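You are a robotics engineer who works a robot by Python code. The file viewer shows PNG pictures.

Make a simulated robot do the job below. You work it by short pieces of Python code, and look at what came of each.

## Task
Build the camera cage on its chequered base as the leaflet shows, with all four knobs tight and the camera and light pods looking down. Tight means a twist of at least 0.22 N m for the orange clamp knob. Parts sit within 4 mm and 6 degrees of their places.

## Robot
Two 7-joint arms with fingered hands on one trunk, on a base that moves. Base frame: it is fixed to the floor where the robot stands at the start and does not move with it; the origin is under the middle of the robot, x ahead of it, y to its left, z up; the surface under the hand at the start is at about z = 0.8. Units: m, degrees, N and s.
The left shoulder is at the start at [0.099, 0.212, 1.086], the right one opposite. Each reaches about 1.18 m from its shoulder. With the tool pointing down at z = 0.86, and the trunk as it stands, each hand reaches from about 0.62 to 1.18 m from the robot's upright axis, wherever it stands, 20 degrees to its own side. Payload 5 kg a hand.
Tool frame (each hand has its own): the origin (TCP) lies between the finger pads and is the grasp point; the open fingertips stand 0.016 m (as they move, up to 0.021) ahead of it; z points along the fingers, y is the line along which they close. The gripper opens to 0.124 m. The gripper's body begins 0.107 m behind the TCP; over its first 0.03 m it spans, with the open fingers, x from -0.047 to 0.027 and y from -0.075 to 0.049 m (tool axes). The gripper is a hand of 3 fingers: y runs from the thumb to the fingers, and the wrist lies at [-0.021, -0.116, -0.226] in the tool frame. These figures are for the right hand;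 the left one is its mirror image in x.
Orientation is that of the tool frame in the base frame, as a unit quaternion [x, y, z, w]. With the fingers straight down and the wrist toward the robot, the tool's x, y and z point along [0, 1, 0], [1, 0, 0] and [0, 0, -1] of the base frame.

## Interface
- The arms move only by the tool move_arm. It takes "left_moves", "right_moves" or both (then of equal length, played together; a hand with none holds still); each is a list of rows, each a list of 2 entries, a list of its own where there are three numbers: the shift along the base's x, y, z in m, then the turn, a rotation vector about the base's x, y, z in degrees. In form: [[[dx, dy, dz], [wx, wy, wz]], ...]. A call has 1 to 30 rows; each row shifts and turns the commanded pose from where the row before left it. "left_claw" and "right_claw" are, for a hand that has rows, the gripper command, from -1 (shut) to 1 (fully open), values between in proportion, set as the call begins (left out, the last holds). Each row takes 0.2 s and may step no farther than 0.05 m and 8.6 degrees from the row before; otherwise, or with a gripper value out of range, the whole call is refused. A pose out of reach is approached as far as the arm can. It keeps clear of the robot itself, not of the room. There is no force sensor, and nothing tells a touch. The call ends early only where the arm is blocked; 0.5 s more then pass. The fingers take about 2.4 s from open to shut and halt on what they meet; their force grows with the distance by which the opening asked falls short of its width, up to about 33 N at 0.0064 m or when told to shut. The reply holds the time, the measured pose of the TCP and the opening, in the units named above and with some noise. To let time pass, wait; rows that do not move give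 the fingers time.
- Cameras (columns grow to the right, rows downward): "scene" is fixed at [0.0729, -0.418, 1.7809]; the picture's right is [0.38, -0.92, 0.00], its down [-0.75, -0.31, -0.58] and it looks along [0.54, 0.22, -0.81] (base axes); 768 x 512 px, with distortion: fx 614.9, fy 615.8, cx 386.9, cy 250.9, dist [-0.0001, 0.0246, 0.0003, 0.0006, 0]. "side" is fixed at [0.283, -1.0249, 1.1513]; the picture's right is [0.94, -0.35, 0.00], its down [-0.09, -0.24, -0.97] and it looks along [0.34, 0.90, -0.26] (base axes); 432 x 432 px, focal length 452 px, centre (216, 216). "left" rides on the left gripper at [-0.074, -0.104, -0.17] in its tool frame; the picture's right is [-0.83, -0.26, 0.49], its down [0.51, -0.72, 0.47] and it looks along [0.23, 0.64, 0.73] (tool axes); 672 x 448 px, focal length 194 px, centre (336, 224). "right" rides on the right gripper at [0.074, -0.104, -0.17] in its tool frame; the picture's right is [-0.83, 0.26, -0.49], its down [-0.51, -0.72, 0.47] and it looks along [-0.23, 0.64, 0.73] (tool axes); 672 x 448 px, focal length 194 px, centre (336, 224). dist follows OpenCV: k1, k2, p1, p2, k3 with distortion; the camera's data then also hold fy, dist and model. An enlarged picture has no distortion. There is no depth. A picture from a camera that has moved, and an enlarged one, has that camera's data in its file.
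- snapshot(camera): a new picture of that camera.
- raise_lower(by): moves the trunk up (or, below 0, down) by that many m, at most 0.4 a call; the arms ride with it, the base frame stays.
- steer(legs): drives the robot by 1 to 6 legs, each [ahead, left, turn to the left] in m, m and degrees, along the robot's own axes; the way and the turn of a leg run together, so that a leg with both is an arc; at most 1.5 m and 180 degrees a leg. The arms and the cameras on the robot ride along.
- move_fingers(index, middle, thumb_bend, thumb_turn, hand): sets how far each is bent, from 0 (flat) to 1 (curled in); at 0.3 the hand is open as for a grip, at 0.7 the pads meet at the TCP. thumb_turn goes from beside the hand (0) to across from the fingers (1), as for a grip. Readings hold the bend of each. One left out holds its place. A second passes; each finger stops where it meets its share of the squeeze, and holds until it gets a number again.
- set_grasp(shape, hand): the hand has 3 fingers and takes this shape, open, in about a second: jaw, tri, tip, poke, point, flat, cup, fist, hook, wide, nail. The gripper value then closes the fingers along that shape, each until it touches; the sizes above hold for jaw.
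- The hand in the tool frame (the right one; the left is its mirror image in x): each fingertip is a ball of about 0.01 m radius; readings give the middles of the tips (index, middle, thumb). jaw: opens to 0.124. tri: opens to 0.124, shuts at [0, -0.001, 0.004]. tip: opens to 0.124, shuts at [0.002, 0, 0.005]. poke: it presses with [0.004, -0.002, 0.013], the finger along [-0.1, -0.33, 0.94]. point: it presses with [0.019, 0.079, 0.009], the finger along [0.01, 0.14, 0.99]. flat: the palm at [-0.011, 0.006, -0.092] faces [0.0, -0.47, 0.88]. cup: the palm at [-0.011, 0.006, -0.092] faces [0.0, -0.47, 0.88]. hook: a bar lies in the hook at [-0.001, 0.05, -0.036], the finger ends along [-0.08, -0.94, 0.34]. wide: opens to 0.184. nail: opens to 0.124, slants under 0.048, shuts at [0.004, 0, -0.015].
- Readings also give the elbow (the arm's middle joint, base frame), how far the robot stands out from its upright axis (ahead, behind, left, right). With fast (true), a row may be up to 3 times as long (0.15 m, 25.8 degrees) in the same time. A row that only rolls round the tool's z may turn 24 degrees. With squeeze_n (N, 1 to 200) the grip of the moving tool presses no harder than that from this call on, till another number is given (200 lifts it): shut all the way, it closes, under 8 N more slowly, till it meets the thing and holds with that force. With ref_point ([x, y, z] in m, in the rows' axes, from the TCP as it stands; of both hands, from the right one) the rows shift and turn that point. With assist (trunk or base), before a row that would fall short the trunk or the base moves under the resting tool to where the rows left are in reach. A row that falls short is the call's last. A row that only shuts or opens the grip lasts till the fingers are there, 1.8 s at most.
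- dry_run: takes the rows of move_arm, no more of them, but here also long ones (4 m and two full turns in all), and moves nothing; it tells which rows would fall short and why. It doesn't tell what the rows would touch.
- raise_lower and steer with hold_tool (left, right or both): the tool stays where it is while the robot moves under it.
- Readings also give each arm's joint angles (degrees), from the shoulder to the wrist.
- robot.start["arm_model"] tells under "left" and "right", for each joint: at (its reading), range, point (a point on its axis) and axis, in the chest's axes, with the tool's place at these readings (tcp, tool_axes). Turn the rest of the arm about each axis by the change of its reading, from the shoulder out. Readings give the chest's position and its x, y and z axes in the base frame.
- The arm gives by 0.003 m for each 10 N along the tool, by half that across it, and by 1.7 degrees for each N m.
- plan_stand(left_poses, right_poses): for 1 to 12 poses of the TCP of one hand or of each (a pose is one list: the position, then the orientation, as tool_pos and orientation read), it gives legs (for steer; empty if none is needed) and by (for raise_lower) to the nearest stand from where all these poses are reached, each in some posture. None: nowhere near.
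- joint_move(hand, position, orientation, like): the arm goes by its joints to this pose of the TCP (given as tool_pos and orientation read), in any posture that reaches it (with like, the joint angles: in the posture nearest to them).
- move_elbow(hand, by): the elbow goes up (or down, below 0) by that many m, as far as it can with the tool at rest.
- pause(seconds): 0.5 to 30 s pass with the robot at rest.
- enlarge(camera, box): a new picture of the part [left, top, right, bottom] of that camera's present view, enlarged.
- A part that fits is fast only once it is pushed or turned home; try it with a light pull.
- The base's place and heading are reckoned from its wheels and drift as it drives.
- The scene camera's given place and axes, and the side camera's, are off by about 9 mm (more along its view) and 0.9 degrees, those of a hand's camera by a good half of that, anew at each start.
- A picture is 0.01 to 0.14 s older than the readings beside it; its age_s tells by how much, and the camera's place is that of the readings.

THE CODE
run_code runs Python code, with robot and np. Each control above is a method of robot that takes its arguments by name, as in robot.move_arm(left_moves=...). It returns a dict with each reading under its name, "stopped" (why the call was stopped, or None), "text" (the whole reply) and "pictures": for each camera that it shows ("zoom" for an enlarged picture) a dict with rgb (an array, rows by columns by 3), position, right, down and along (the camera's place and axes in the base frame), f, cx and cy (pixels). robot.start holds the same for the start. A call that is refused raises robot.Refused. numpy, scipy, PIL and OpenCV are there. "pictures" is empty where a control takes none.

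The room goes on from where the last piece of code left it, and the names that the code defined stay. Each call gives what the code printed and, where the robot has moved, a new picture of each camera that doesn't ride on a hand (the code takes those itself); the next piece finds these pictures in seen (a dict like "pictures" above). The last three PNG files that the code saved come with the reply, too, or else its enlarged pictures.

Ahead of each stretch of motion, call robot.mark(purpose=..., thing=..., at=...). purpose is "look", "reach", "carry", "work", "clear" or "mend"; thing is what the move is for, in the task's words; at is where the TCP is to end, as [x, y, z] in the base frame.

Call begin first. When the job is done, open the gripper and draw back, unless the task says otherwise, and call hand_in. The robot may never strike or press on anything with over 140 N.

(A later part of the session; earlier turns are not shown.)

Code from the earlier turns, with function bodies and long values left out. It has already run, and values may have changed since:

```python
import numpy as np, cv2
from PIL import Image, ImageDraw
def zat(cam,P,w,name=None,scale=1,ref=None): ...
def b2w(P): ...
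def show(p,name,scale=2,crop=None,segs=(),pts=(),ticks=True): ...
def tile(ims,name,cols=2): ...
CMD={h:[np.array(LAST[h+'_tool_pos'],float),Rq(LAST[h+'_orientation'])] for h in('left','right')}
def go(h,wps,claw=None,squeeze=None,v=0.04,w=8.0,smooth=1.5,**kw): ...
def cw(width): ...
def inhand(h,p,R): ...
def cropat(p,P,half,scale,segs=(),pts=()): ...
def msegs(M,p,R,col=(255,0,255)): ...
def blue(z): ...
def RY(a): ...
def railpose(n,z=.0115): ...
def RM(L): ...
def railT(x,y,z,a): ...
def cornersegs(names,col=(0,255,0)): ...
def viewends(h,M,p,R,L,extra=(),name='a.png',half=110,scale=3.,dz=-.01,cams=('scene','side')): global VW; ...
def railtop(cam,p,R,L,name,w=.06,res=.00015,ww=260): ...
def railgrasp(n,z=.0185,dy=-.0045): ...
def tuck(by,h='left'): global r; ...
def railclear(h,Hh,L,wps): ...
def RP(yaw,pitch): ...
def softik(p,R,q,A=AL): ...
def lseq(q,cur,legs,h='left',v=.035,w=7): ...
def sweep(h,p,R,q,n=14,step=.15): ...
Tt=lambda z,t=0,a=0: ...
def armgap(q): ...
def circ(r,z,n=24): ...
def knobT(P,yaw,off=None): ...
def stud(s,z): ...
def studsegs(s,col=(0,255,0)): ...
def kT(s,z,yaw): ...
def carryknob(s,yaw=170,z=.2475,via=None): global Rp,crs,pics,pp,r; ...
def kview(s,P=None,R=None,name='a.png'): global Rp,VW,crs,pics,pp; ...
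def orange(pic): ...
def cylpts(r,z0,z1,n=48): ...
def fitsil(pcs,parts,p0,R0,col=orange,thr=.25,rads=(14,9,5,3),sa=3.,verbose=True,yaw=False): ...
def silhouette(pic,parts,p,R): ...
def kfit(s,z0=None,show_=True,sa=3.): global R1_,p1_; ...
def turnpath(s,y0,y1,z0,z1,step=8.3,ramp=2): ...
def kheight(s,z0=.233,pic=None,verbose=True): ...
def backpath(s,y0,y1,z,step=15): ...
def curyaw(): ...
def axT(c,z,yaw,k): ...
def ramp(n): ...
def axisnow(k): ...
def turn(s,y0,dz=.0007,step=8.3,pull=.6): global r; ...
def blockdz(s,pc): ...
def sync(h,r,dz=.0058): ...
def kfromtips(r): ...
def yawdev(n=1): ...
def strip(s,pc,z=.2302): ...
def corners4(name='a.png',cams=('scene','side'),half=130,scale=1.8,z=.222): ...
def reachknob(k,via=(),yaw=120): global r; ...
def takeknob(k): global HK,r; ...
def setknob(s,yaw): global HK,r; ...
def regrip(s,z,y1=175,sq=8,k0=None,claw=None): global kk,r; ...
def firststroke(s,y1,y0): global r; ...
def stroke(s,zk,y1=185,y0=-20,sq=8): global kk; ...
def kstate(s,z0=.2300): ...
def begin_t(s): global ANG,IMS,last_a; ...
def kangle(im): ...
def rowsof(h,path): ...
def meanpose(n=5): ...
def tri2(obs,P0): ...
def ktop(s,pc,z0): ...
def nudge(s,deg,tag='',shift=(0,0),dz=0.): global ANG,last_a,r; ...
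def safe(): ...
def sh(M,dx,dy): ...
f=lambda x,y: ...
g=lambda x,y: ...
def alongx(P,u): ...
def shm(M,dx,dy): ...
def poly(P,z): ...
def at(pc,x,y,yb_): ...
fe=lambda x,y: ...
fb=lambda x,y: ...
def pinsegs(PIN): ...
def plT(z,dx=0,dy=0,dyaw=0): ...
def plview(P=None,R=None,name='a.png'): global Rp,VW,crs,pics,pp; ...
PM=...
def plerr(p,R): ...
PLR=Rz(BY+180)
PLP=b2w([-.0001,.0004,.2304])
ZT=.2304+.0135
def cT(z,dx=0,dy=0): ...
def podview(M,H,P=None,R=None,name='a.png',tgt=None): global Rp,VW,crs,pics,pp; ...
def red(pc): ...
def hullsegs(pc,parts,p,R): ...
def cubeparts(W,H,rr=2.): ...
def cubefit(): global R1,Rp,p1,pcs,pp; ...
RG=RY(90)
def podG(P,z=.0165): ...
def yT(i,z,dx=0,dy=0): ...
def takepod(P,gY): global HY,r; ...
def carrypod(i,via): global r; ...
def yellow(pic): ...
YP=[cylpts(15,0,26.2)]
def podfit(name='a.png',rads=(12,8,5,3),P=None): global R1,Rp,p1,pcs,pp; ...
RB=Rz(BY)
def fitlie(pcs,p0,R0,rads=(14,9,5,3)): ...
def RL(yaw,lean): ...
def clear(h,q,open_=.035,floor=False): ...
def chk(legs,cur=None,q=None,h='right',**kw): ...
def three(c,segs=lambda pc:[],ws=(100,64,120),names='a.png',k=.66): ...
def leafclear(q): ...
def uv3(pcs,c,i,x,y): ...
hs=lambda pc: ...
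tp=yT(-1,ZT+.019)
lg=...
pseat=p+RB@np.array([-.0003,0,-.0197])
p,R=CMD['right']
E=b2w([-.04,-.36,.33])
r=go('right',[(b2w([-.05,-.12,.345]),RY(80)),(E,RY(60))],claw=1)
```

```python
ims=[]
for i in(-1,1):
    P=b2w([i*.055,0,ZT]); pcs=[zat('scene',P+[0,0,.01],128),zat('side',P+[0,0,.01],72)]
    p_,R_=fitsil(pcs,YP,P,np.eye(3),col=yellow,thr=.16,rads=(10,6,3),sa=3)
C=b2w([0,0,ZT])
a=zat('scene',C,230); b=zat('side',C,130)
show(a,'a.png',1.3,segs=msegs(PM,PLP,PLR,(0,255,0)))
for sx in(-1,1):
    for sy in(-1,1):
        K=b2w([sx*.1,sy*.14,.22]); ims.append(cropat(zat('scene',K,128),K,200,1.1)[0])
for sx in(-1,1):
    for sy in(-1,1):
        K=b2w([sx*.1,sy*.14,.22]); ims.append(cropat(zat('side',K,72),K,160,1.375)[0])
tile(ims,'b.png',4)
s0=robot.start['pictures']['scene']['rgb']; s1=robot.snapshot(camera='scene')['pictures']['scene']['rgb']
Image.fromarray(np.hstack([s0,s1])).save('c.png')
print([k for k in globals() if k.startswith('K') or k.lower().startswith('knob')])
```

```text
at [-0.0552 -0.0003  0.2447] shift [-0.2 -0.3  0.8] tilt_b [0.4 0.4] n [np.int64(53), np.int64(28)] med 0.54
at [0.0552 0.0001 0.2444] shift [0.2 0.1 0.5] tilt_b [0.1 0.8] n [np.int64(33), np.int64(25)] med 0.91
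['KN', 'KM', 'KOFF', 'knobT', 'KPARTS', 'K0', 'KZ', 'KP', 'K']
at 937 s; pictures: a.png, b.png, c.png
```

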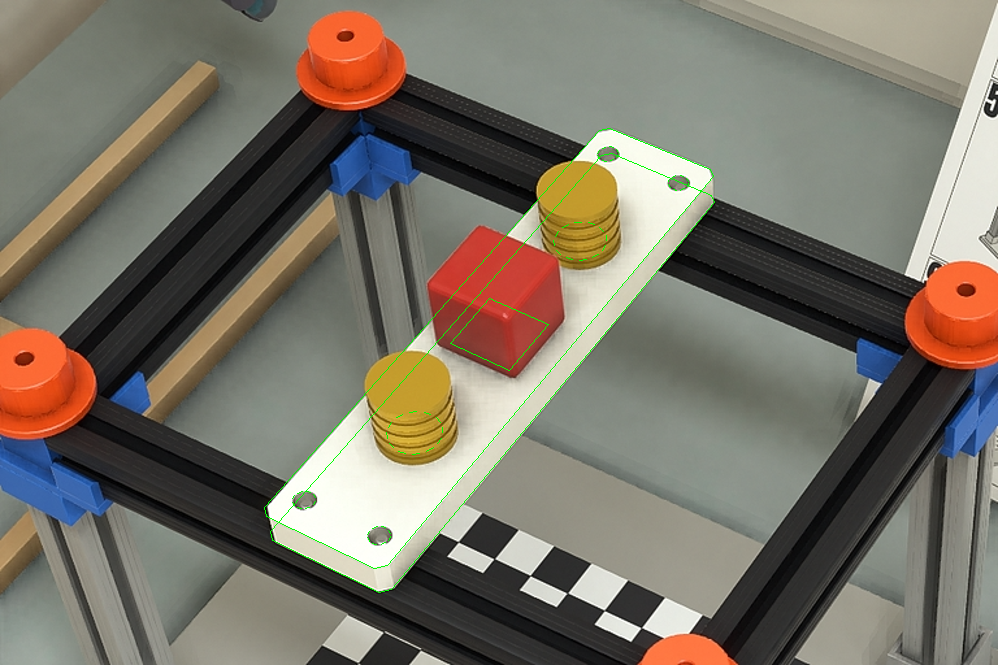

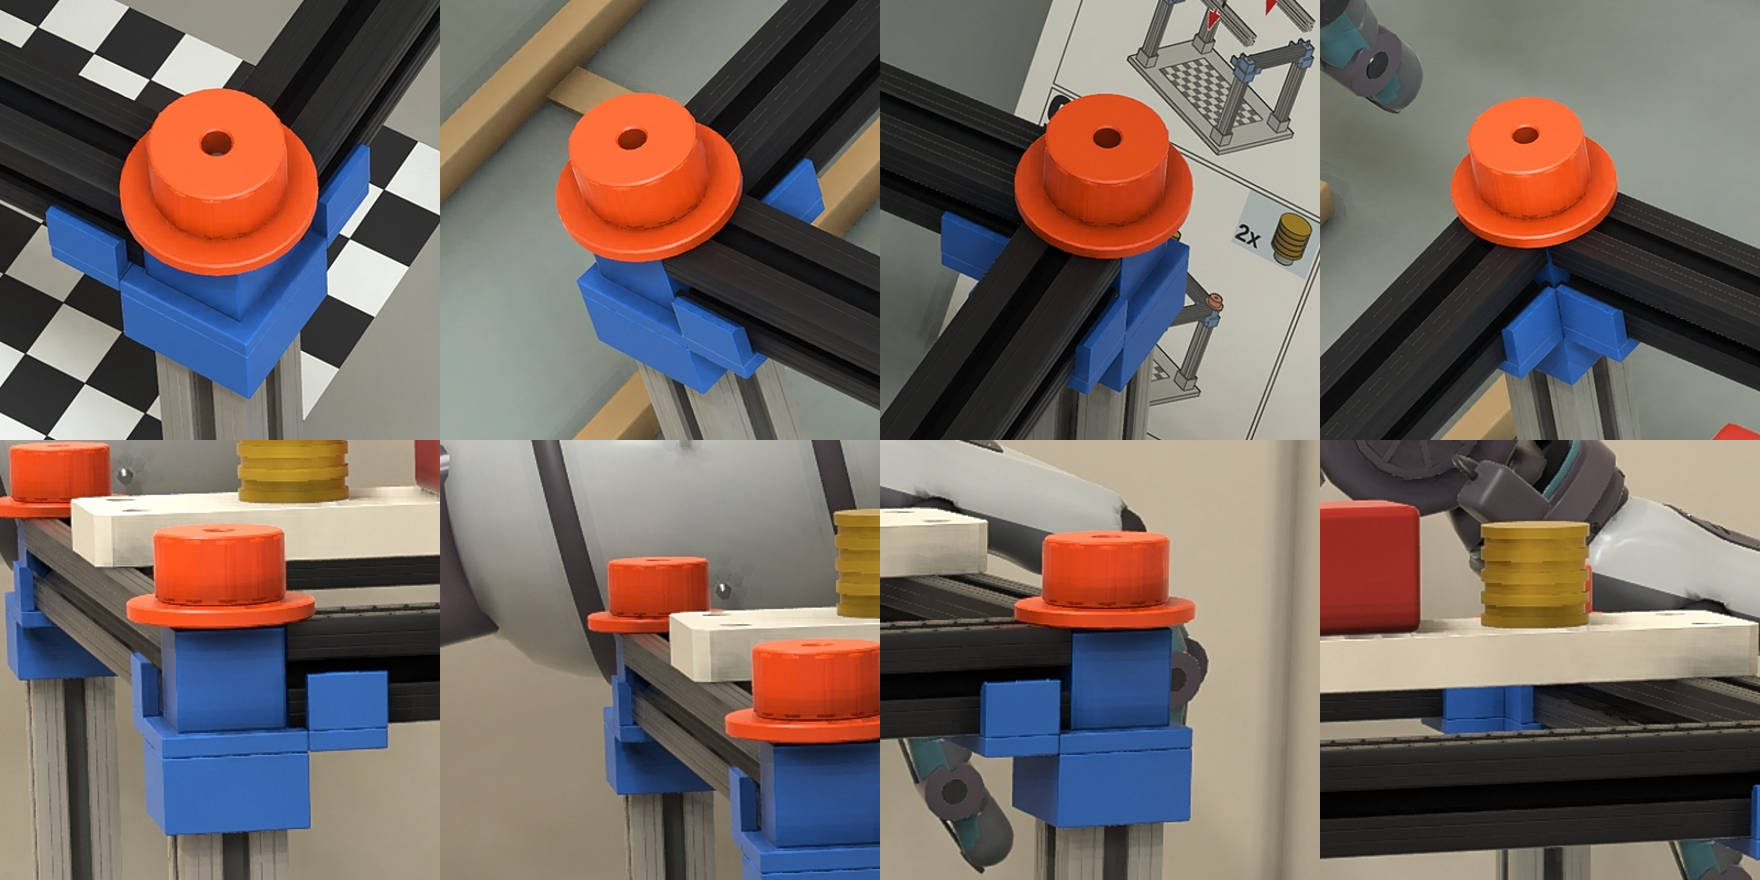

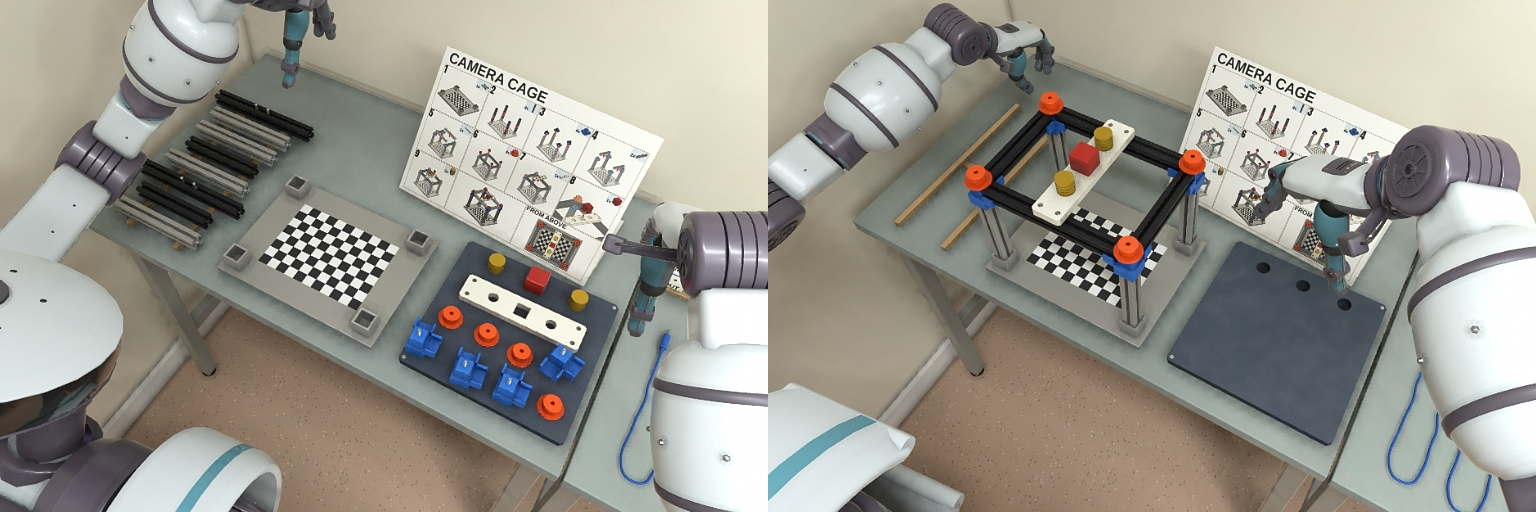

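Request:
hand_in()

```text
Handed in.
```

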